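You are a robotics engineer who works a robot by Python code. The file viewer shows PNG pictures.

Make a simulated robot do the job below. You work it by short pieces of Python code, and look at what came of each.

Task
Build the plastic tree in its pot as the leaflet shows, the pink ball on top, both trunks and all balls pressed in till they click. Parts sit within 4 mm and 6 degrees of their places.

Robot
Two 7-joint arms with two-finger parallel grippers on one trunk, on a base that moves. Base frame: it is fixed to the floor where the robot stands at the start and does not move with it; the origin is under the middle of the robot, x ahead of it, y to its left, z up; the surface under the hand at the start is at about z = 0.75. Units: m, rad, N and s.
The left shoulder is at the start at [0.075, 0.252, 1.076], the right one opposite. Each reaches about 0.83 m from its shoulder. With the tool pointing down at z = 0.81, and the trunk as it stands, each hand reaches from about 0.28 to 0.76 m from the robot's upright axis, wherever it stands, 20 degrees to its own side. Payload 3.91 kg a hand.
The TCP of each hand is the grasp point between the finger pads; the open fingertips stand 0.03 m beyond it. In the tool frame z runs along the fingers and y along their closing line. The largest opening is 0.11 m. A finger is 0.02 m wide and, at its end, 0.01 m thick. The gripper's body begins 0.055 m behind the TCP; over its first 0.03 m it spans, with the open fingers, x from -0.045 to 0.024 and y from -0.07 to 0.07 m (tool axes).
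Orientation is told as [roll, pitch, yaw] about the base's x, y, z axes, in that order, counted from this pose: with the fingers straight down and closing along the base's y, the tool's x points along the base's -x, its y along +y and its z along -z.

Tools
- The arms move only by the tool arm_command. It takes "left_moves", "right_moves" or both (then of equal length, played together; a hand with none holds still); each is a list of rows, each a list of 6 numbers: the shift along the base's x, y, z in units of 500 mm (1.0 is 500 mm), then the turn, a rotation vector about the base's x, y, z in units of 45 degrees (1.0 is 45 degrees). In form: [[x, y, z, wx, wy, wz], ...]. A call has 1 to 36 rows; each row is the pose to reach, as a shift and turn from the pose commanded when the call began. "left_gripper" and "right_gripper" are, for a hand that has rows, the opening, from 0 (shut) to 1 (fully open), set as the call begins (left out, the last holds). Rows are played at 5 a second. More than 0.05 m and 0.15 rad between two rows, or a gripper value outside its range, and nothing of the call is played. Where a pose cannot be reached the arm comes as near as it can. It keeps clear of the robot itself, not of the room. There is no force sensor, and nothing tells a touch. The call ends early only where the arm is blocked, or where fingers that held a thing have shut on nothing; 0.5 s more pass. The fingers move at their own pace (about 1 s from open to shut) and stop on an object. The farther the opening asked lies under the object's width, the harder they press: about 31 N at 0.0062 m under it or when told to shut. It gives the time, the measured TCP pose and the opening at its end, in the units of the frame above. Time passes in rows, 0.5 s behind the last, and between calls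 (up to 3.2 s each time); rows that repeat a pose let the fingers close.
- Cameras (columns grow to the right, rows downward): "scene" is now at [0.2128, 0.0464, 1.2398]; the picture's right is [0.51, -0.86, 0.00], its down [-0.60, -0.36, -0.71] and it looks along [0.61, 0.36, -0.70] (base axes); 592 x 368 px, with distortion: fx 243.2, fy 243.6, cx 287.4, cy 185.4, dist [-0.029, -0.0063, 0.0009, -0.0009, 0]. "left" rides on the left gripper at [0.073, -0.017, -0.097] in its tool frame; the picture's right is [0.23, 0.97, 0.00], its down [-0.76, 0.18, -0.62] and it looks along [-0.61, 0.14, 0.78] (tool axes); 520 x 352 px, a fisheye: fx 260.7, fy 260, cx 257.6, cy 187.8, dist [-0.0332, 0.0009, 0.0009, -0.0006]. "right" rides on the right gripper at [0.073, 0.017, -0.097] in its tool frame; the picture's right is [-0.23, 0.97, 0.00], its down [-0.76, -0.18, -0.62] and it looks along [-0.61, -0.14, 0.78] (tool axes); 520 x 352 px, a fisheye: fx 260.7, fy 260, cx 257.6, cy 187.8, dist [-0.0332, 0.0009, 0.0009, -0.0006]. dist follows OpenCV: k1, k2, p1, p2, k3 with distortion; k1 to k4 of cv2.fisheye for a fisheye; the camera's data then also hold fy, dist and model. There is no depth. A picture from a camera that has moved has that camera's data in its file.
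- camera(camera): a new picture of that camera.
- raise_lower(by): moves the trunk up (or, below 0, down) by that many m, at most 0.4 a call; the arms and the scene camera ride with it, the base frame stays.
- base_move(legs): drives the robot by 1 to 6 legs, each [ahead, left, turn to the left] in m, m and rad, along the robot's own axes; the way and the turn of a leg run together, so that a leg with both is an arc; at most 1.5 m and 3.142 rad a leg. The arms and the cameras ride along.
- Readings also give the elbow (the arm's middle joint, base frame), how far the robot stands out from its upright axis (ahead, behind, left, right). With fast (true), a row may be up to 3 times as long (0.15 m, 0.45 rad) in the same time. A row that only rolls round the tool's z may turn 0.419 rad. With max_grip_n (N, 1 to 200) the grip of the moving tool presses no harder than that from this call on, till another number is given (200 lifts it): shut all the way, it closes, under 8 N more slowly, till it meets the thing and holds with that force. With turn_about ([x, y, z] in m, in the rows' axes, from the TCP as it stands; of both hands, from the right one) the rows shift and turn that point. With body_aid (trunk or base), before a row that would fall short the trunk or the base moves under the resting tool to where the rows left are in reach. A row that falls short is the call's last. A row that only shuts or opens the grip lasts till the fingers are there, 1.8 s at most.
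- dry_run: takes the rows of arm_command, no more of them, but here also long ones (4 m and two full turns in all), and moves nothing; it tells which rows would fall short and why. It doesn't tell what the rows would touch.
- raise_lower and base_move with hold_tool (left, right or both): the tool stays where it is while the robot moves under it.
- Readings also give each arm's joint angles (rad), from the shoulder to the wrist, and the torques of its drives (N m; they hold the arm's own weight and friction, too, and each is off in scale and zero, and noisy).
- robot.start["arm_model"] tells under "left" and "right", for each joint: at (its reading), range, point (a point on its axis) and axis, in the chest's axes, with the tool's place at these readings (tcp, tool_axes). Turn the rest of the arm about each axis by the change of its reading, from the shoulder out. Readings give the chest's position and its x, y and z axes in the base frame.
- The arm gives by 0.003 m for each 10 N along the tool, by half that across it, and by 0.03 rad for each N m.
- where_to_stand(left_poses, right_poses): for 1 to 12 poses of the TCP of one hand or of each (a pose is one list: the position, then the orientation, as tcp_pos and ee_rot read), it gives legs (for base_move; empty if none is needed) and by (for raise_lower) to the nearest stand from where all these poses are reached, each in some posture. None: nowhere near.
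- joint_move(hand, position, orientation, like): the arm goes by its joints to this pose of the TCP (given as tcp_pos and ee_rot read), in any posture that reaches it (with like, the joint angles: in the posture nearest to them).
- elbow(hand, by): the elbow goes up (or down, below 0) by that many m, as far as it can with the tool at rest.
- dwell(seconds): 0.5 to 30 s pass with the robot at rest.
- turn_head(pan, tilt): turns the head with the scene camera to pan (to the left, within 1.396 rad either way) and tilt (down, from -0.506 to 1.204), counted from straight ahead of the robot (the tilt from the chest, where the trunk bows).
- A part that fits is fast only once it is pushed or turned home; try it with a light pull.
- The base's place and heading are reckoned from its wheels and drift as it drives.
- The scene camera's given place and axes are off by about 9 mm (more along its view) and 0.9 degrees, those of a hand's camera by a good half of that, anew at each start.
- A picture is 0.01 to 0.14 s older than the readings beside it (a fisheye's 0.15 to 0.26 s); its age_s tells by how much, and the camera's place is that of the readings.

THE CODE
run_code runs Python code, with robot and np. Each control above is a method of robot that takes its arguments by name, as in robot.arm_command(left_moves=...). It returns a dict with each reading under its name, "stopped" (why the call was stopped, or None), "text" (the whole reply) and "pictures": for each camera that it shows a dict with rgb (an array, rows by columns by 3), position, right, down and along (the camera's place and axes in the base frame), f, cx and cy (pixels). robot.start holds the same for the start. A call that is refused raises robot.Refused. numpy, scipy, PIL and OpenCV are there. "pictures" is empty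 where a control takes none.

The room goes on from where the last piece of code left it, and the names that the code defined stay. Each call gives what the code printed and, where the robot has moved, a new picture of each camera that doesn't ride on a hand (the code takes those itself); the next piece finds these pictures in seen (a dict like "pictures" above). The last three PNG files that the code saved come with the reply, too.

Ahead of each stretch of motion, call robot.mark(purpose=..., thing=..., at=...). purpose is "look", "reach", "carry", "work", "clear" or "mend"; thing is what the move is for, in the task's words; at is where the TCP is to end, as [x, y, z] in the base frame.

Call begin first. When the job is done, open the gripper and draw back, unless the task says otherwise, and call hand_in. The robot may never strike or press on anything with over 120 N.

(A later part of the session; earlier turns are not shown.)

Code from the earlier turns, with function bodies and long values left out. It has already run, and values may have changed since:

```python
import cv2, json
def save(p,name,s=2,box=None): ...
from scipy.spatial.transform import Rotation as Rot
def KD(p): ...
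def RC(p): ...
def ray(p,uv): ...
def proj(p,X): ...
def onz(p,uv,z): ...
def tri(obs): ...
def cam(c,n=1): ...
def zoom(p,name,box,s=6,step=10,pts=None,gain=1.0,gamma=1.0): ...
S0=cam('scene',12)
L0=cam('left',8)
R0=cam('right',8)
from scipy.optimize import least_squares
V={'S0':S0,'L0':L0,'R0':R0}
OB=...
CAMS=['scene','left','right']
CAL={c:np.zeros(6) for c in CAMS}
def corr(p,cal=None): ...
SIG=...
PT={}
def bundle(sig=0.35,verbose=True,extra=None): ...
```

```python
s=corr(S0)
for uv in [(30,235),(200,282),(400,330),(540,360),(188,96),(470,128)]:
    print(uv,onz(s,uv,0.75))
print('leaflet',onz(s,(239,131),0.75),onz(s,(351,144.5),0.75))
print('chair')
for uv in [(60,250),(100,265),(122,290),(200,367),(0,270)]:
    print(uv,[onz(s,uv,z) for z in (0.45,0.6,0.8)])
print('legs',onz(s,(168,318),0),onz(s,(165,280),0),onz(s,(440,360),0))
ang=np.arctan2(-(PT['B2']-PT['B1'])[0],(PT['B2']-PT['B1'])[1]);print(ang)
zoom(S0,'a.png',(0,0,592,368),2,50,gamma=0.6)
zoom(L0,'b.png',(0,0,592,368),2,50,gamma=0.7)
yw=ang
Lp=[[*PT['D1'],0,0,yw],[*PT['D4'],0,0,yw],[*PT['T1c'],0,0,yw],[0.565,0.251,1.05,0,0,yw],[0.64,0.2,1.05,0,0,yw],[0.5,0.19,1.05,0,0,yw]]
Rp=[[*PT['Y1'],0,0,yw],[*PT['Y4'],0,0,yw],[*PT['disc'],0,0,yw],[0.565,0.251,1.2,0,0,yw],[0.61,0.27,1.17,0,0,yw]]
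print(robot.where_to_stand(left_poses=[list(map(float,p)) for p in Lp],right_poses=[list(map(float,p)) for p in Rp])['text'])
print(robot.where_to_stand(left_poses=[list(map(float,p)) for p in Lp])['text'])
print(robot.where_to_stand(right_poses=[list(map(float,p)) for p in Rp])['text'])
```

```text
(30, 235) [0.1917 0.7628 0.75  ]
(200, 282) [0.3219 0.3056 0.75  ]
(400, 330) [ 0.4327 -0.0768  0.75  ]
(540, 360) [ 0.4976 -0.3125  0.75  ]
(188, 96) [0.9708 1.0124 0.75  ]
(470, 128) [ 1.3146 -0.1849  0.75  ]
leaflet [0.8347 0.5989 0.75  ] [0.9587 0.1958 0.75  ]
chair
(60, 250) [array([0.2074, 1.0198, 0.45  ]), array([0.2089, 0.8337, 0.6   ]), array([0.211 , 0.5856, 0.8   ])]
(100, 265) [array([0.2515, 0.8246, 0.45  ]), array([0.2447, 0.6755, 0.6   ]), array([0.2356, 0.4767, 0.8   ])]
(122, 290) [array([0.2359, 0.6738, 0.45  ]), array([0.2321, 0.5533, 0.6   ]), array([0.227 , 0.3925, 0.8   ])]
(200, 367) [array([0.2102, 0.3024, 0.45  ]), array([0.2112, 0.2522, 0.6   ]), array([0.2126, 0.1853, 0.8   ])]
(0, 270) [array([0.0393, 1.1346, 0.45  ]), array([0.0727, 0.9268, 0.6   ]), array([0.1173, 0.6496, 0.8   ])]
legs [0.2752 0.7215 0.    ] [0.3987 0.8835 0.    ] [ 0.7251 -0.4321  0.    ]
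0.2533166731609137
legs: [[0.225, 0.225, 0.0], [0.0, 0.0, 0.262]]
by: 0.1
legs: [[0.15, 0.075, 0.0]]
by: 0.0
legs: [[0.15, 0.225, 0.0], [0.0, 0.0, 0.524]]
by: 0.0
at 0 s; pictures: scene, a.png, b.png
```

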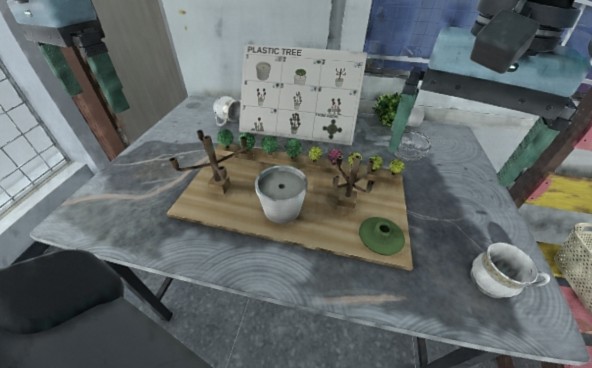

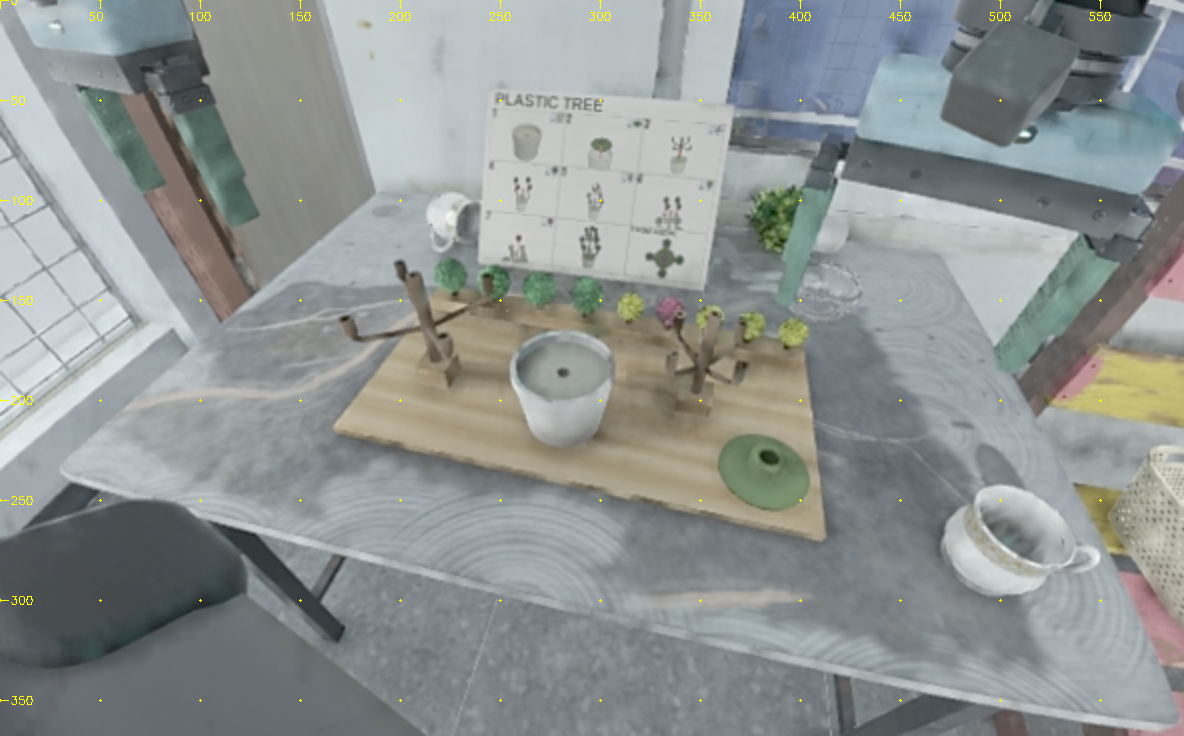

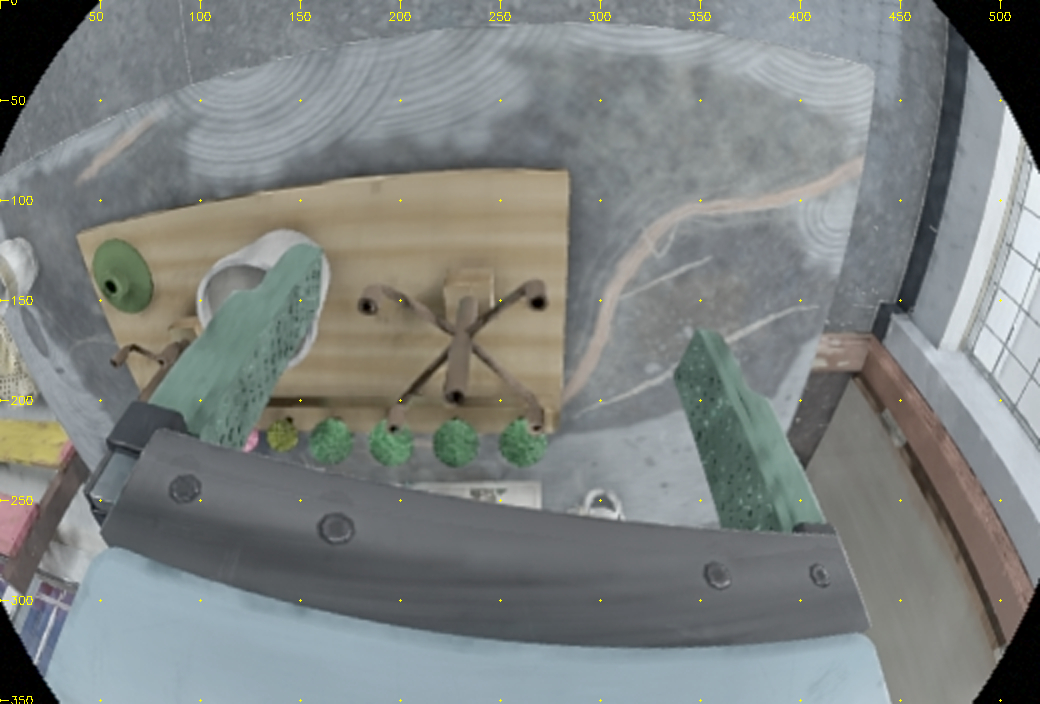

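```python
robot.mark(purpose="look",thing="floor and table edge ahead of the base",at=[0.4987,-0.0139,1.0968])
r=robot.turn_head(pan=0.0,tilt=1.2)
print(r['text'])
S1=cam('scene',4);S1['cam']='scene'
print({k:v for k,v in S1.items() if k!='rgb'})
zoom(S1,'a.png',(0,0,592,368),2,50,gamma=0.7)
```

```text
time: 1.4
left_tcp_pos: [0.3699, 0.4486, 1.1215]
left_ee_rot: [-0.001, 0.0, 0.002]
left_width: 0.11
left_joint angles: [0.63, 2.002, 0.335, 1.887, 2.126, -1.799, 0.438]
left_joint torques: [7.54, 8.0, 7.74, -3.68, 0.07, -0.01, -0.02]
left_elbow: [0.0892, 0.5506, 1.2275]
right_tcp_pos: [0.4987, -0.0139, 1.0968]
right_ee_rot: [0.001, 0.0, -0.002]
right_width: 0.11
right_joint angles: [2.368, 0.166, -1.262, 1.393, -1.375, 1.951, -1.838]
right_joint torques: [18.19, 3.15, 6.92, -2.44, -0.03, -0.2, 0.41]
right_elbow: [0.3948, -0.2806, 1.1693]
trunk travel left (down, up): [-0.34, 0.174]
robot x, y, heading: [0.0036, 0.001, -0.0]
stands out: [0.544, 0.308, 0.627, 0.351]
chest position: [0.0579, -0.0002, 1.0862]
chest axes: [[0.8539, 0.0, -0.5205], [0.0, 1.0, 0.0], [0.5205, 0.0, 0.8539]]
head pan, tilt: [0.0, 1.201]
{'position': array([ 0.1952, -0.    ,  1.2073]), 'right': array([-0.0006, -1.    ,  0.    ]), 'down': array([-0.9321,  0.0006, -0.3622]), 'along': array([ 0.3622, -0.0002, -0.9321]), 'f': 243.2, 'cx': 287.4, 'cy': 185.4, 'fy': 243.6, 'dist': array([-0.029 , -0.0063,  0.0009, -0.0009,  0.    ]), 'model': 'radial', 'age_s': 0.021, 'sd': np.float64(0.6071938816279416), 'cam': 'scene'}
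at 1 s; pictures: scene, a.png
```

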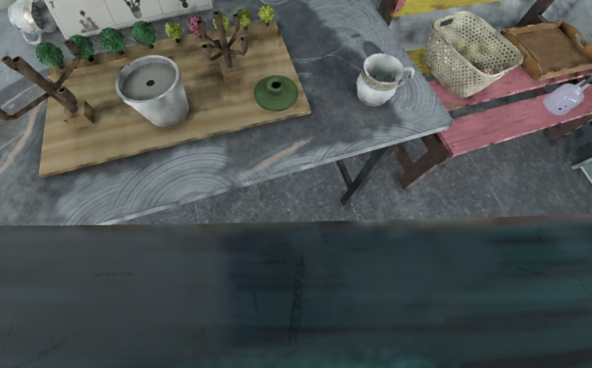

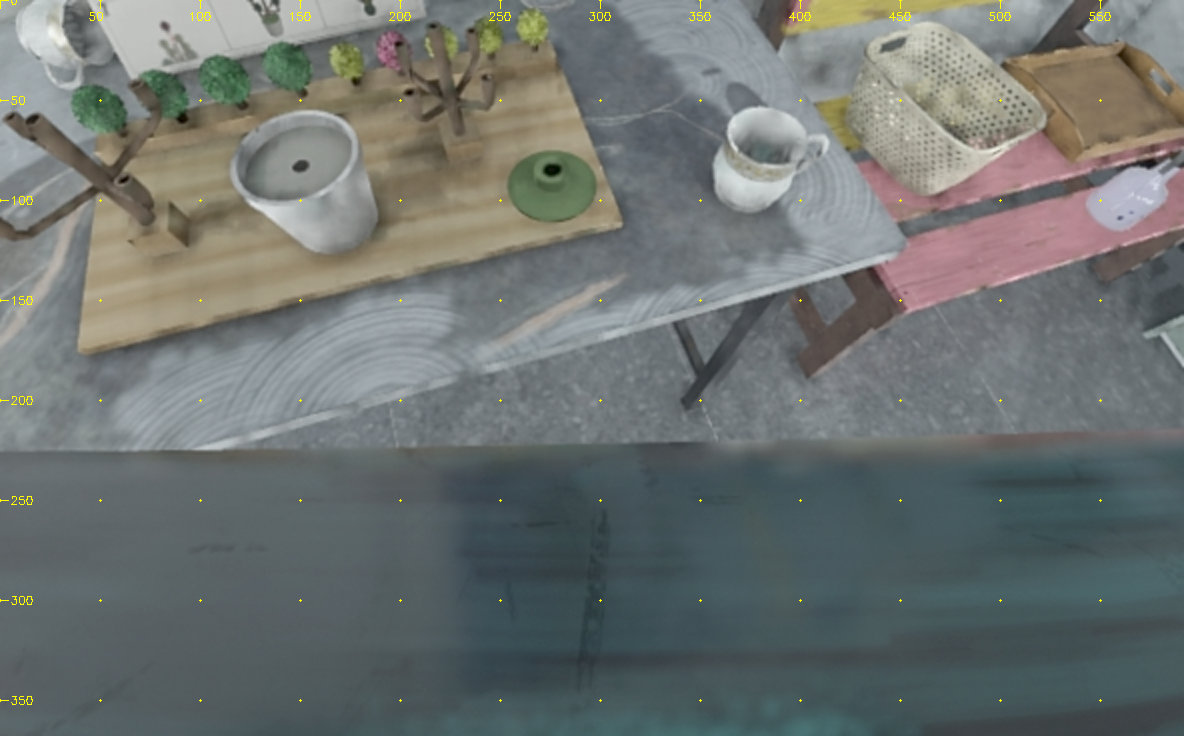

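```python
AM=robot.start['arm_model']
R00=np.diag([-1.,1,-1])
def RT(yaw,tilt,roll=0): return Rot.from_euler('xyz',[roll,-tilt,yaw]).as_matrix()@R00
def eul(R): return Rot.from_matrix(R@R00).as_euler('xyz')
def fk(h,q,full=False):
    m=AM[h];R=np.eye(3);t=np.zeros(3);ps=[];ax=[]
    for i in range(7):
        a=np.array(m['axis'][i]);a=a/np.linalg.norm(a);p=np.array(m['point'][i])
        ps.append(R@p+t);ax.append(R@a)
        Ri=cv2.Rodrigues(a*(q[i]-m['at'][i]))[0]
        t=t+R@(p-Ri@p);R=R@Ri
    P_=R@np.array(m['tcp'])+t;R_=R@np.array(m['tool_axes']).T
    return (P_,R_,np.array(ps),np.array(ax)) if full else (P_,R_)
st=robot.start
Cp=np.array(st['chest position']);CR=np.array(st['chest axes']).T
for h in ['left','right']:
    p,R=fk(h,AM[h]['at']);print(Cp+CR@p,CR@R)
def ik(h,p,R,cp,cR,q0):
    p=cR.T@(p-cp);R=cR.T@R;rg=np.array(AM[h]['range'])
    def f(q):
        a,b=fk(h,q);return np.r_[(a-p)*10,cv2.Rodrigues(b@R.T)[0].ravel()*2,0.01*(q-q0)]
    s=least_squares(f,np.clip(q0,rg[:,0]+.06,rg[:,1]-.06),bounds=(rg[:,0]+.05,rg[:,1]-.05),max_nfev=80)
    return s.x,np.linalg.norm(s.fun[:6])/10
H=0.256;U=np.array([np.cos(H),np.sin(H),0]);W=np.array([-np.sin(H),np.cos(H),0]);Z=np.array([0,0,1.])
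dg=np.pi/180
pot=PT['pot']*[1,1,0]
for d,v0,up,tl in [(0.50,-0.02,0,22),(0.48,-0.02,0.05,22)]:
    b=pot-d*U+v0*W;Rz=Rot.from_euler('z',H).as_matrix()
    cp=b+Rz@(Cp-[0.0036,0.001,0])+up*Z;cR=Rz@CR
    print('stand',d,b,up)
    for h,L in [('left',[('T1',PT['T1c']-0.02*Z,0,tl),('T1p',pot+1.06*Z,-45,tl),('D4',PT['D4'],-45,tl),('D1',PT['D1'],-45,tl),('D1h',PT['D1']+0.2*Z,-45,tl),('far',pot+.088*U+1.06*Z,-45,tl),('r',pot-.088*W+1.06*Z,-45,tl),('near',pot-.088*U+1.0*Z,-45,tl)]),
                ('right',[('disc',PT['disc'],20,0),('discp',pot+.93*Z,45,0),('T2',PT['T2c'],20,tl),('T2p',pot+1.17*Z,20,tl),('Y1',PT['Y1'],45,tl),('Y4',PT['Y4'],45,tl),('Y4h',PT['Y4']+.2*Z,45,tl),('far',pot+.037*(U+W)+1.17*Z,25,tl),('top',pot+1.21*Z,45,tl)])]:
        q=np.array(AM[h]['at'])
        for n,p,y,t in L:
            q,e=ik(h,p,RT(H+y*dg,t*dg),cp,cR,q);print(h,n,np.round(q,2),round(e,4))
```

```text
[0.3694 0.4477 1.1209] [[-1.     -0.      0.0001]
 [-0.0001  1.     -0.0005]
 [-0.0001 -0.0004 -1.    ]]
[ 0.4985 -0.0135  1.0962] [[-1.     -0.0001  0.0007]
 [-0.0001  1.      0.    ]
 [-0.0007 -0.     -1.    ]]
stand 0.5 [0.0862 0.1054 0.    ] 0
left T1 [-0.34  2.52  0.73  2.01  1.52 -0.88  1.3 ] 0.0
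left T1p [-0.64  2.52  1.57  1.96  1.72 -1.18  0.59] 0.0471
left D4 [-1.1   2.52  1.43  1.57  1.38 -0.73  0.23] 0.1073
left D1 [-1.1   2.52  1.46  1.1   1.72 -1.04 -0.36] 0.0016
left D1h [-0.81  2.52  1.57  1.08  1.78 -1.37 -0.32] 0.0069
left far [-0.72  2.52  1.57  1.77  1.68 -1.1   0.39] 0.0733
left r [-0.69  2.52  1.57  2.03  1.63 -0.97  0.67] 0.1116
left near [-0.71  2.52  1.57  2.24  1.58 -1.2   0.87] 0.032
right disc [ 1.89  0.84 -1.57  1.9  -1.77  1.46 -2.42] 0.0
right discp [ 2.13  0.14 -1.46  1.5  -1.56  1.69 -2.57] 0.0
right T2 [ 2.03  0.65 -1.41  1.82 -1.89  1.43 -2.32] 0.0
right T2p [ 2.5   0.15 -1.22  1.47 -1.55  1.8  -2.14] 0.0
right Y1 [ 2.1   0.17 -1.84  1.05 -1.57  0.92 -2.95] 0.0196
right Y4 [ 2.3   0.61 -2.18  1.38 -1.57  0.67 -2.95] 0.053
right Y4h [ 2.38  0.7  -1.68  1.41 -1.57  1.22 -2.95] 0.0668
right far [ 2.7   0.06 -1.55  1.22 -1.3   1.53 -2.37] 0.0
right top [ 2.71  0.21 -1.42  1.35 -1.22  1.59 -2.68] 0.0
stand 0.48 [0.1055 0.1105 0.    ] 0.05
left T1 [-0.46  2.48  0.74  2.08  1.31 -0.88  1.46] 0.0
left T1p [-0.75  2.52  1.57  2.05  1.6  -1.18  0.68] 0.0396
left D4 [-1.1   2.52  1.32  1.6   1.34 -0.64  0.29] 0.1072
left D1 [-1.1   2.5   1.29  1.16  1.78 -0.88 -0.34] 0.0
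left D1h [-0.78  2.46  1.38  1.22  1.86 -1.23 -0.28] 0.0
left far [-0.81  2.52  1.57  1.84  1.58 -1.1   0.46] 0.0618
left r [-0.79  2.52  1.57  2.1   1.51 -0.98  0.74] 0.1056
left near [-0.86  2.52  1.57  2.33  1.41 -1.22  0.96] 0.0317
right disc [ 1.82  0.84 -1.64  1.92 -1.86  1.36 -2.38] 0.0
right discp [ 2.06  0.17 -1.52  1.59 -1.63  1.61 -2.51] 0.0
right T2 [ 1.96  0.68 -1.48  1.9  -1.99  1.36 -2.25] 0.0
right T2p [ 2.43  0.2  -1.26  1.66 -1.58  1.75 -2.02] 0.0
right Y1 [ 2.04  0.17 -1.9   1.06 -1.57  0.84 -2.95] 0.0118
right Y4 [ 2.26  0.59 -2.28  1.39 -1.57  0.56 -2.95] 0.0443
right Y4h [ 2.37  0.74 -1.79  1.5  -1.57  1.11 -2.95] 0.0558
right far [ 2.7   0.12 -1.64  1.44 -1.3   1.4  -2.24] 0.0
right top [ 2.7   0.28 -1.51  1.57 -1.21  1.45 -2.57] 0.0
at 1 s; pictures: none, as the robot has not moved
```

```python
rng=np.random.default_rng(0)
def ikm(h,p,R,cp,cR,q0,w=0.02):
    # IK pulled toward mid-range
    p=cR.T@(p-cp);R=cR.T@R;rg=np.array(AM[h]['range']);mid=rg.mean(1);half=(rg[:,1]-rg[:,0])/2
    def f(q):
        a,b=fk(h,q);return np.r_[(a-p)*10,cv2.Rodrigues(b@R.T)[0].ravel()*2,w*((q-mid)/half)**3]
    s=least_squares(f,np.clip(q0,rg[:,0]+.06,rg[:,1]-.06),bounds=(rg[:,0]+.05,rg[:,1]-.05),max_nfev=60)
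    return s.x,np.linalg.norm(s.fun[:6])/10
d,v0,up,tl=0.49,-0.02,0.0,22
b=pot-d*U+v0*W;cp=b+Rz@(Cp-[0.0036,0.001,0])+up*Z;cR=Rz@CR
for q0 in ([2.1,0.5,-1.5,1.5,1.6,-1.5,0.5],[2.1,0.5,1.5,1.5,1.6,-1.5,0.5],[2.1,0.5,-1.5,1.5,-1.6,1.5,0.5]):
    print(q0)
    for n,p,y,t in [('start',b+Rz@np.array([.366,.447,1.121]),0,0),('T1',PT['T1c']-0.02*Z,0,tl),('T1p',pot+1.06*Z,-45,tl),('D4',PT['D4'],-45,tl),('D1',PT['D1'],-45,tl),('D1h',PT['D1']+0.2*Z,-45,tl),('far',pot+.088*U+1.06*Z,-45,tl),('r',pot-.088*W+1.06*Z,-45,tl),('near',pot-.088*U+1.0*Z,-45,tl)]:
        q,e=ikm('left',p,RT(H+y*dg,t*dg),cp,cR,np.array(q0));print(n,np.round(q,2),round(e,4),cp+cR@fk('left',q,True)[2][3])
```

```text
[2.1, 0.5, -1.5, 1.5, 1.6, -1.5, 0.5]
start [ 2.92  1.42 -1.74  1.94  1.93 -1.96  0.6 ] 0.0381 [0.0752 0.6976 1.1279]
T1 [ 2.1   0.86 -1.52  2.05  1.22 -1.47  1.2 ] 0.0 [0.2733 0.6552 1.0736]
T1p [ 2.36  0.43 -1.36  1.82  1.63 -1.5   0.65] 0.0 [0.3683 0.553  1.1561]
D4 [ 1.87  0.19 -1.34  1.01  1.27 -1.21 -0.  ] 0.0 [0.4061 0.4841 1.0017]
D1 [ 1.81  0.63 -1.24  1.15  1.41 -1.24 -0.33] 0.0 [0.3236 0.6061 0.999 ]
D1h [ 2.22  0.61 -1.33  1.09  1.62 -1.51 -0.29] 0.0 [0.3366 0.6034 1.1109]
far [ 2.32  0.33 -1.38  1.46  1.6  -1.49  0.38] 0.0 [0.3873 0.5261 1.1475]
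r [ 2.38  0.17 -1.39  1.63  1.59 -1.48  0.71] 0.0 [0.4043 0.4771 1.1659]
near [ 2.3   0.47 -1.41  2.19  1.53 -1.45  0.96] 0.0 [0.3637 0.5663 1.1372]
[2.1, 0.5, 1.5, 1.5, 1.6, -1.5, 0.5]
start [ 0.7   2.13  0.17  1.89  2.21 -1.68  0.36] 0.0 [0.0325 0.6392 1.2594]
T1 [ 2.1   0.86 -1.52  2.05  1.22 -1.47  1.2 ] 0.0 [0.2733 0.6552 1.0736]
T1p [ 2.36  0.43 -1.36  1.82  1.63 -1.5   0.65] 0.0 [0.3683 0.553  1.1561]
D4 [ 1.81  0.17 -1.19  1.01  1.15 -1.28 -0.03] 0.0 [0.4036 0.4776 0.9838]
D1 [ 1.64  0.55 -0.86  1.15  1.15 -1.41 -0.38] 0.0 [0.325  0.5859 0.9556]
D1h [ 2.21  0.61 -1.33  1.09  1.62 -1.51 -0.29] 0.0 [0.3366 0.6034 1.1109]
far [ 2.32  0.33 -1.38  1.46  1.6  -1.49  0.38] 0.0 [0.3873 0.5261 1.1475]
r [ 2.38  0.17 -1.39  1.63  1.59 -1.48  0.71] 0.0 [0.4043 0.4771 1.1659]
near [ 2.3   0.47 -1.41  2.19  1.53 -1.45  0.96] 0.0 [0.3637 0.5663 1.1372]
[2.1, 0.5, -1.5, 1.5, -1.6, 1.5, 0.5]
start [ 2.92  1.42 -1.74  1.94 -1.21  1.96 -2.54] 0.038 [0.0753 0.6976 1.128 ]
T1 [ 2.16  0.86 -1.59  2.05 -1.9   1.43 -1.93] 0.0 [0.2731 0.6552 1.0856]
T1p [ 2.92  0.29 -2.24  1.6  -0.53  0.92  2.95] 0.0671 [0.316  0.4992 1.2962]
D4 [ 2.36  0.02 -2.45  1.   -0.72  0.67  2.95] 0.0001 [0.4224 0.4409 1.1343]
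D1 [ 1.87  0.64 -1.35  1.15 -1.66  1.18  2.82] 0.0 [0.3245 0.6093 1.0127]
D1h [ 2.31  0.62 -1.52  1.09 -1.39  1.42  2.84] 0.0 [0.3311 0.6045 1.1329]
far [ 2.92  0.1  -2.39  1.34 -0.45  0.93  2.95] 0.0247 [0.3378 0.4456 1.2991]
r [ 2.92  0.   -2.28  1.4  -0.35  0.92  2.95] 0.0671 [0.3452 0.4091 1.3007]
near [ 2.92  0.36 -2.31  1.97 -0.5   0.61  2.95] 0.0924 [0.3061 0.5229 1.2902]
at 1 s; pictures: none, as the robot has not moved
```

```python
PK=(PT['Y1']+PT['Y2'])/2
for d,v0 in [(0.49,-0.02),(0.475,-0.01)]:
    b=pot-d*U+v0*W;cp=b+Rz@(Cp-[0.0036,0.001,0]);cR=Rz@CR;print(d,b)
    for n,p,y,t in [('disc',PT['disc'],0,0),('discp',pot+.93*Z,20,0),('T2',PT['T2c'],10,tl),('T2p',pot+1.17*Z,20,tl),('Y1',PT['Y1'],-40,tl),('Y1',PT['Y1'],38,tl),('PK',PK,-40,tl),('PKh',PK+.15*Z,-40,tl),('Y2',PT['Y2'],-40,tl),('Y4',PT['Y4'],-40,tl),('Y4h',PT['Y4']+.2*Z,-40,tl),('far',pot+.037*(U+W)+1.17*Z,25,tl),('far',pot+.037*(U+W)+1.17*Z,0,tl),('top',pot+1.21*Z,20,tl)]:
        q,e=ikm('right',p,RT(H+y*dg,t*dg),cp,cR,np.array([2.1,.5,-1.4,1.5,-1.6,1.4,-2]));print(n,y,np.round(q,2),round(e,4),cp+cR@fk('right',q,True)[2][3])
qa=np.array(AM['left']['at'])
qb,e=ikm('left',PT['T1c']+0.1*Z-0.04*U,RT(H,tl*dg),cp,cR,np.array([2.1,0.86,-1.52,2.05,1.22,-1.47,1.2]));print(qb,e)
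for s_ in np.linspace(0,1,9):
    p,R=fk('left',qa+(qb-qa)*s_);print(cp+cR@p,eul(cR@R))
zoom(S1,'a.png',(0,10,160,130),8)
zoom(S1,'b.png',(155,0,315,120),8)
```

```text
0.49 [0.0959 0.1079 0.    ]
disc 0 [ 1.97  0.85 -1.68  1.94 -1.74  1.41 -2.04] 0.0 [ 0.5185 -0.2815  1.0377]
discp 20 [ 2.29  0.16 -1.66  1.54 -1.4   1.52 -2.12] 0.0 [ 0.5527 -0.0569  1.1314]
T2 10 [ 2.19  0.64 -1.61  1.87 -1.86  1.37 -2.06] 0.0 [ 0.5478 -0.2175  1.0943]
T2p 20 [ 2.63  0.19 -1.38  1.5  -1.41  1.67 -2.12] 0.0 [ 0.5155 -0.0802  1.2435]
Y1 -40 [ 2.03 -0.13 -1.73  0.66 -1.9   1.39 -1.58] 0.0 [0.5239 0.0345 1.041 ]
Y1 38 [ 2.01  0.17 -1.64  1.   -1.69  1.06 -2.94] 0.0 [ 0.5557 -0.0607  1.0361]
PK -40 [ 2.05  0.06 -1.75  0.89 -1.9   1.38 -1.54] 0.0 [ 0.5486 -0.0253  1.0478]
PKh -40 [ 2.31  0.07 -1.73  0.91 -1.71  1.55 -1.61] 0.0 [ 0.5455 -0.0292  1.1345]
Y2 -40 [ 2.06  0.22 -1.76  1.03 -1.91  1.36 -1.55] 0.0 [ 0.5595 -0.0764  1.0508]
Y4 -40 [ 2.05  0.48 -1.72  1.16 -1.94  1.32 -1.67] 0.0 [ 0.5589 -0.165   1.0493]
Y4h -40 [ 2.38  0.47 -1.7   1.13 -1.73  1.58 -1.81] 0.0 [ 0.551  -0.1626  1.1539]
far 25 [ 2.61  0.06 -1.4   1.27 -1.44  1.64 -2.32] 0.0 [ 0.5097 -0.0367  1.2375]
far 0 [ 2.68 -0.01 -1.48  1.19 -1.44  1.71 -1.92] 0.0 [ 0.4919 -0.0145  1.2537]
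top 20 [ 2.69  0.16 -1.35  1.39 -1.37  1.73 -2.19] 0.0 [ 0.5026 -0.0717  1.2618]
0.475 [0.1079 0.1214 0.    ]
disc 0 [ 1.96  0.9  -1.67  2.   -1.75  1.41 -2.03] 0.0 [ 0.5216 -0.2826  1.0365]
discp 20 [ 2.3   0.2  -1.66  1.63 -1.4   1.51 -2.07] 0.0 [ 0.5667 -0.0571  1.1329]
T2 10 [ 2.18  0.69 -1.61  1.94 -1.86  1.38 -2.04] 0.0 [ 0.5549 -0.2188  1.0929]
T2p 20 [ 2.63  0.23 -1.37  1.58 -1.39  1.68 -2.08] 0.0 [ 0.5284 -0.0798  1.2445]
Y1 -40 [ 2.05 -0.04 -1.76  0.86 -1.89  1.41 -1.48] 0.0 [0.5497 0.0194 1.0473]
Y1 38 [ 2.01  0.24 -1.66  1.13 -1.72  1.05 -2.87] 0.0 [ 0.5712 -0.0695  1.039 ]
PK -40 [ 2.07  0.13 -1.77  1.03 -1.9   1.39 -1.47] 0.0 [ 0.5669 -0.0353  1.0528]
PKh -40 [ 2.33  0.14 -1.74  1.05 -1.7   1.56 -1.55] 0.0 [ 0.5621 -0.0395  1.1406]
Y2 -40 [ 2.07  0.28 -1.77  1.15 -1.92  1.37 -1.5 ] 0.0 [ 0.5739 -0.0848  1.0543]
Y4 -40 [ 2.05  0.54 -1.72  1.26 -1.96  1.33 -1.64] 0.0 [ 0.5675 -0.1721  1.0503]
Y4h -40 [ 2.39  0.53 -1.69  1.23 -1.73  1.59 -1.77] 0.0 [ 0.5593 -0.1702  1.1543]
far 25 [ 2.61  0.11 -1.38  1.36 -1.43  1.64 -2.27] 0.0 [ 0.5248 -0.0382  1.2389]
far 0 [ 2.68  0.03 -1.47  1.29 -1.42  1.72 -1.86] 0.0 [ 0.5076 -0.0166  1.2567]
top 20 [ 2.7   0.2  -1.34  1.46 -1.35  1.74 -2.14] 0.0 [ 0.5159 -0.072   1.2628]
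[ 2.3949  0.8719 -1.449   2.1618  1.5354 -1.6419  1.2844] 1.3500565924440686e-05
[0.3486 0.6462 1.1209] [-0.0005 -0.0001  0.2561]
[0.3372 0.6669 1.0875] [-0.0877 -0.0355  0.4036]
[0.3449 0.6677 1.0515] [-0.1754 -0.0455  0.4932]
[0.3698 0.6499 1.0218] [-0.244  -0.0491  0.527 ]
[0.405  0.6163 1.0041] [-0.2809 -0.0643  0.515 ]
[0.442  0.5715 0.9997] [-0.278  -0.1031  0.4713]
[0.4736 0.5215 1.0058] [-0.2309 -0.1703  0.4089]
[0.4963 0.4734 1.0173] [-0.1381 -0.2652  0.3364]
[0.5103 0.4343 1.0304] [-0.    -0.384  0.256]
at 1 s; pictures: a.png, b.png
```

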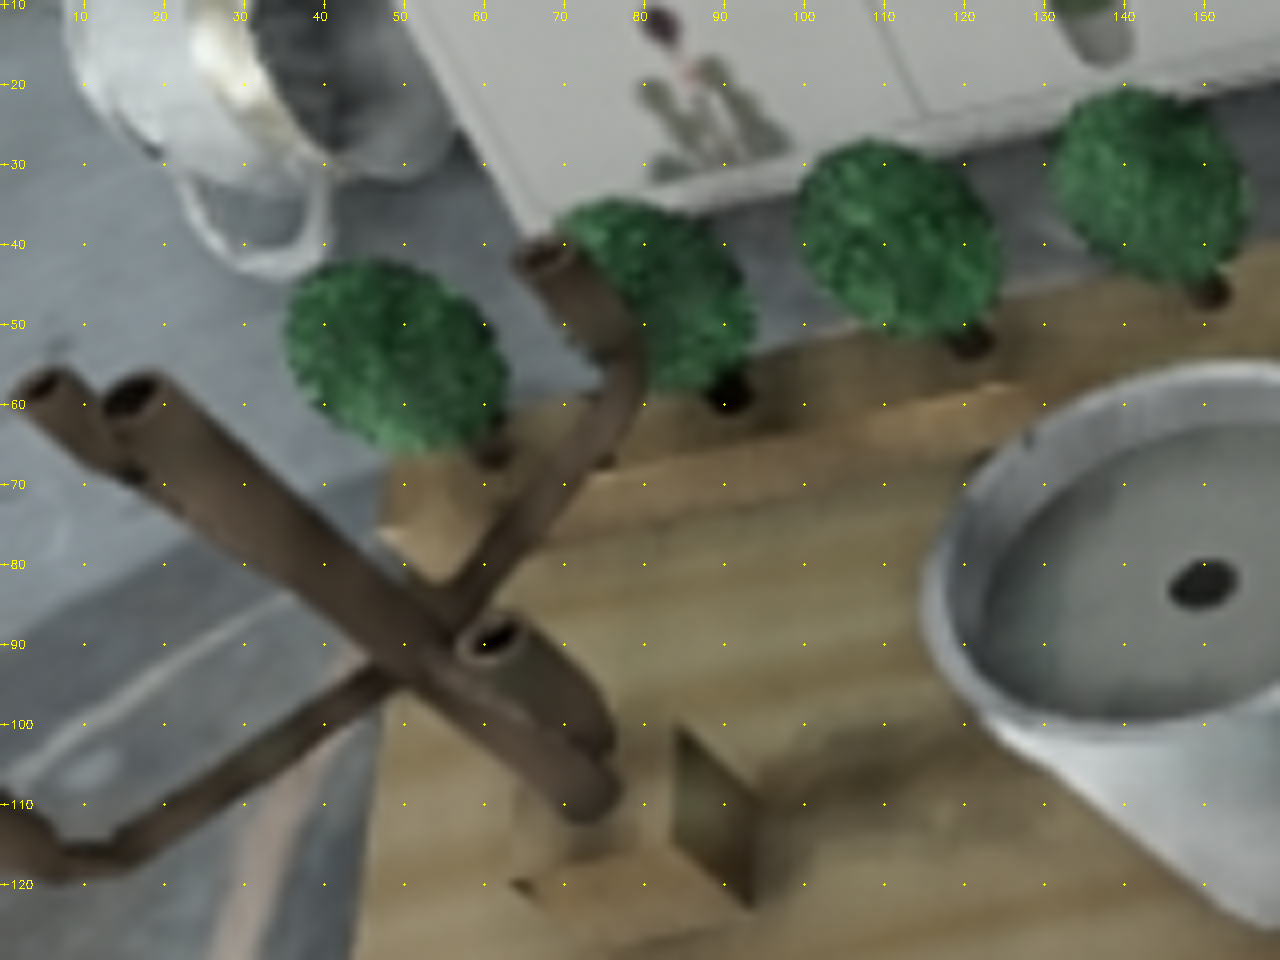

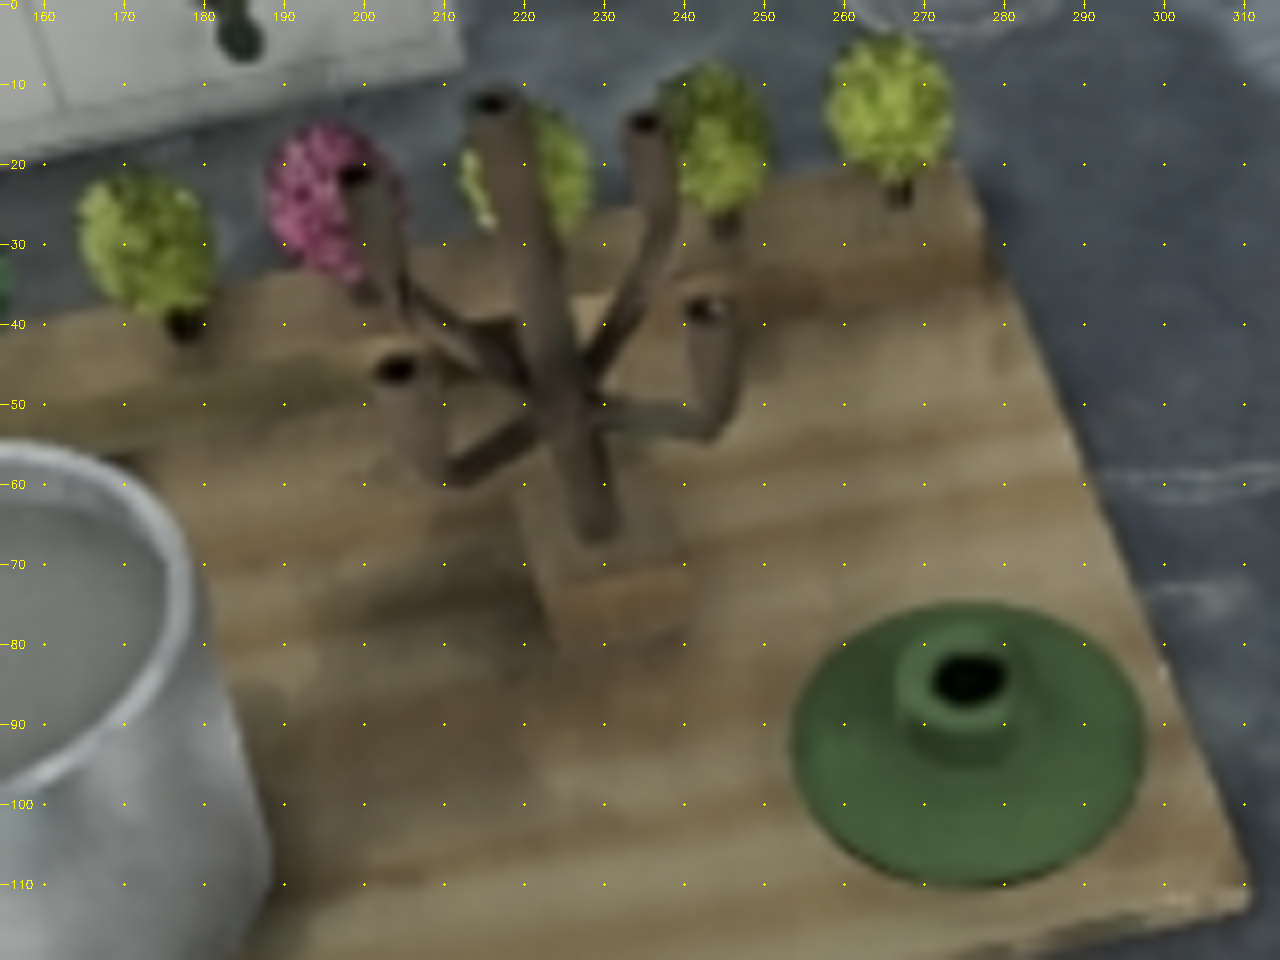

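```python
V['S1']=S1
def add(v,d):
    for n,uv in d.items(): OB.setdefault(n,{})[v]=tuple(uv)
add('S1',{'pot':(149.9,82.5),'disc':(275.6,84.3),'T1c':(15.8,59.0),'T1e':(5.0,58.0),'T1b':(60.9,89.2),'T1d':(67.8,41.8),'T2c':(215.8,12.3),'T2a':(242.6,38.2),'T2b':(235.0,14.9),'T2d':(203.9,45.6),'T2e':(198.8,21.4),
 'D1':(49.1,54.0),'D3':(111.7,39.3),'D4':(143.2,32.6),'Y1':(173.0,30.0),'PK':(196.3,24.3),'Y4':(265.6,13.0),'B1':(311,111)})
add('S0',{'T2e':(339.5,156.4),'PK':(334.8,155.2)})
bundle()
tgt=np.array([0.102,0.114])-[0.0036,0.001];th=0.256
Vm=np.array([[np.sin(th),-(1-np.cos(th))],[1-np.cos(th),np.sin(th)]])/th
al=np.linalg.solve(Vm,tgt);print(al)
robot.mark(purpose="reach",thing="plastic tree parts on the board",at=[0.585,0.225,1.097])
r=robot.base_move(legs=[[float(al[0]),float(al[1]),th]]);print(r['text'])
r=robot.turn_head(pan=0.03,tilt=0.72)
def snap(c,name,n=None):
    p=cam(c,n or (4 if c=='scene' else 8));p['cam']=c;V[name]=p;return p
S2=snap('scene','S2');L2=snap('left','L2');R2=snap('right','R2')
for p in (S2,L2,R2): print(p['position'],p['right'],p['along'])
zoom(L2,'b.png',(0,0,592,368),2,50);zoom(R2,'c.png',(0,0,592,368),2,50);zoom(S2,'a.png',(0,0,592,368),2,50)
```

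```text
scene [ 0.0084 -0.0001 -0.006   0.0106  0.0159  0.0166] [0.0019 0.0016 0.0018 0.003  0.0024 0.0027]
left [ 0.0022 -0.0016 -0.0053 -0.0015  0.0028 -0.0078] [0.0028 0.002  0.0027 0.0033 0.0038 0.0027]
right [ 0.0014 -0.0007  0.0004  0.0079 -0.0048  0.0019] [0.0019 0.0024 0.0026 0.004  0.0037 0.0024]
pot [0.5646 0.2526 0.8467] [3.7 2.6 4.5] {'S0': (-0.1, 0.1), 'R0': (-0.1, 0.0), 'S1': (-0.0, -0.1)}
disc [0.6109 0.0064 0.7882] [4.2 2.4 5.2] {'S0': (0.0, 0.4), 'R0': (-0.1, -0.0), 'L0': (-0.1, 0.5), 'S1': (-0.4, 0.0)}
T1c [0.5485 0.4464 0.9292] [3.5 3.3 3.5] {'S0': (0.1, 0.1), 'L0': (-0.1, 0.2), 'S1': (-0.1, 0.3)}
T1a [0.4713 0.49   0.9   ] [2.9 3.5 3.8] {'S0': (0.0, -0.1), 'L0': (0.0, -0.0)}
T1b [0.5024 0.3684 0.9006] [3.  2.7 3.6] {'S0': (0.1, 0.0), 'L0': (0.0, -0.2), 'R0': (0.1, 0.1), 'S1': (-0.0, -0.0)}
T1d [0.6234 0.3997 0.9002] [4.  3.1 3.8] {'S0': (-0.1, 0.1), 'L0': (0.1, -0.4), 'R0': (-0.3, 0.0), 'S1': (-0.1, -0.5)}
T1e [0.5928 0.5218 0.8995] [4.  3.9 3.9] {'S0': (0.1, 0.2), 'L0': (0.0, -0.1), 'S1': (-0.1, -0.1)}
T2c [0.6711 0.1149 0.913 ] [4.8 2.4 4.4] {'S0': (0.3, 0.3), 'R0': (0.3, 0.1), 'S1': (0.0, 0.0)}
T2a [0.6482 0.0682 0.8748] [4.3 2.3 4.4] {'S0': (-0.3, 0.1), 'R0': (0.0, 0.0), 'L0': (-0.2, 0.3), 'S1': (0.2, 0.1)}
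T2b [0.7229 0.0888 0.8744] [5.7 2.5 5. ] {'S0': (-0.1, 0.0), 'R0': (-0.0, 0.0), 'S1': (0.0, -0.1)}
T2d [0.6279 0.1431 0.8757] [4.1 2.3 4.2] {'S0': (-0.4, -0.1), 'L0': (-0.0, 0.0), 'S1': (0.3, -0.0)}
D1 [0.6918 0.5349 0.8214] [5.  4.3 4.7] {'S0': (0.2, -0.1), 'L0': (0.0, 0.0), 'R0': (-0.1, -0.1), 'S1': (-0.1, 0.0)}
D2 [0.7109 0.4634 0.8204] [5.1 3.8 4.7] {'S0': (0.3, -0.1), 'L0': (0.1, -0.0), 'R0': (0.1, -0.1)}
D3 [0.7289 0.3913 0.8214] [5.1 3.3 4.7] {'S0': (-0.0, -0.1), 'L0': (-0.1, 0.0), 'R0': (0.2, 0.1), 'S1': (0.1, 0.3)}
D4 [0.7482 0.3196 0.8213] [5.2 3.  4.7] {'S0': (-0.1, -0.1), 'L0': (-0.1, 0.2), 'R0': (0.0, 0.0), 'S1': (0.1, 0.2)}
Y1 [0.7654 0.254  0.8139] [5.4 2.8 4.9] {'S0': (0.1, -0.0), 'L0': (0.0, -0.1), 'S1': (-0.0, -0.0)}
Y2 [0.7978 0.1429 0.8112] [8.1 3.1 7.1] {'S0': (-0.2, -0.3), 'R0': (-0.2, -0.1)}
Y3 [0.8191 0.0866 0.8055] [9.1 2.9 7.7] {'S0': (-0.1, -0.1), 'R0': (-0.1, -0.0)}
Y4 [0.8258 0.0292 0.8121] [8.4 2.8 6.7] {'S0': (0.1, -0.2), 'R0': (0.1, -0.0), 'S1': (0.1, 0.1)}
B1 [ 0.5613 -0.0751  0.7576] [3.9 2.7 5.6] {'S0': (0.1, 0.0), 'R0': (0.0, -0.1), 'L0': (0.3, -0.4), 'S1': (0.0, -0.6)}
B2 [0.4094 0.509  0.7568] [2.5 3.8 4.8] {'S0': (0.0, -0.0), 'L0': (0.0, -0.0)}
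T2e [0.6987 0.1621 0.8777] [10.7  3.8  7.9] {'S1': (0.0, -0.0), 'S0': (-0.0, 0.0)}
PK [0.7681 0.1939 0.8246] [13.5  4.9  9.9] {'S1': (-0.0, 0.0), 'S0': (0.1, -0.0)}
[0.1123 0.0998]
time: 3.3
left_tcp_pos: [0.3399, 0.6414, 1.1213]
left_ee_rot: [-0.001, 0.0, 0.255]
left_width: 0.11
left_joint angles: [0.63, 2.002, 0.335, 1.887, 2.126, -1.799, 0.438]
left_joint torques: [7.2, 7.78, 7.75, -3.79, 0.14, -0.04, -0.06]
left_elbow: [0.0479, 0.6679, 1.229]
right_tcp_pos: [0.5817, 0.2276, 1.0965]
right_ee_rot: [0.0, 0.001, 0.255]
right_width: 0.11
right_joint angles: [2.368, 0.166, -1.262, 1.393, -1.375, 1.951, -1.838]
right_joint torques: [18.48, 3.17, 6.05, -2.81, 0.06, -0.2, 0.33]
right_elbow: [0.5515, -0.0541, 1.168]
trunk travel left (down, up): [-0.34, 0.174]
robot x, y, heading: [0.0941, 0.1155, 0.259]
stands out: [0.544, 0.308, 0.627, 0.351]
chest position: [0.1537, 0.1293, 1.0873]
chest axes: [[0.8258, 0.2163, -0.5207], [-0.2536, 0.9673, -0.0002], [0.5037, 0.1322, 0.8537]]
head pan, tilt: [0.0, 1.201]
[0.3172 0.1746 1.2448] [ 0.2825 -0.9593  0.    ] [ 0.7198  0.212  -0.661 ]
[0.2759 0.6047 1.2195] [-0.4644  0.8856 -0.    ] [ 0.5518  0.2893 -0.7822]
[0.506  0.2238 1.1954] [-0.0281  0.9996  0.0003] [ 0.6236  0.0177 -0.7815]
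at 5 s; pictures: scene, b.png, c.png, a.png
```

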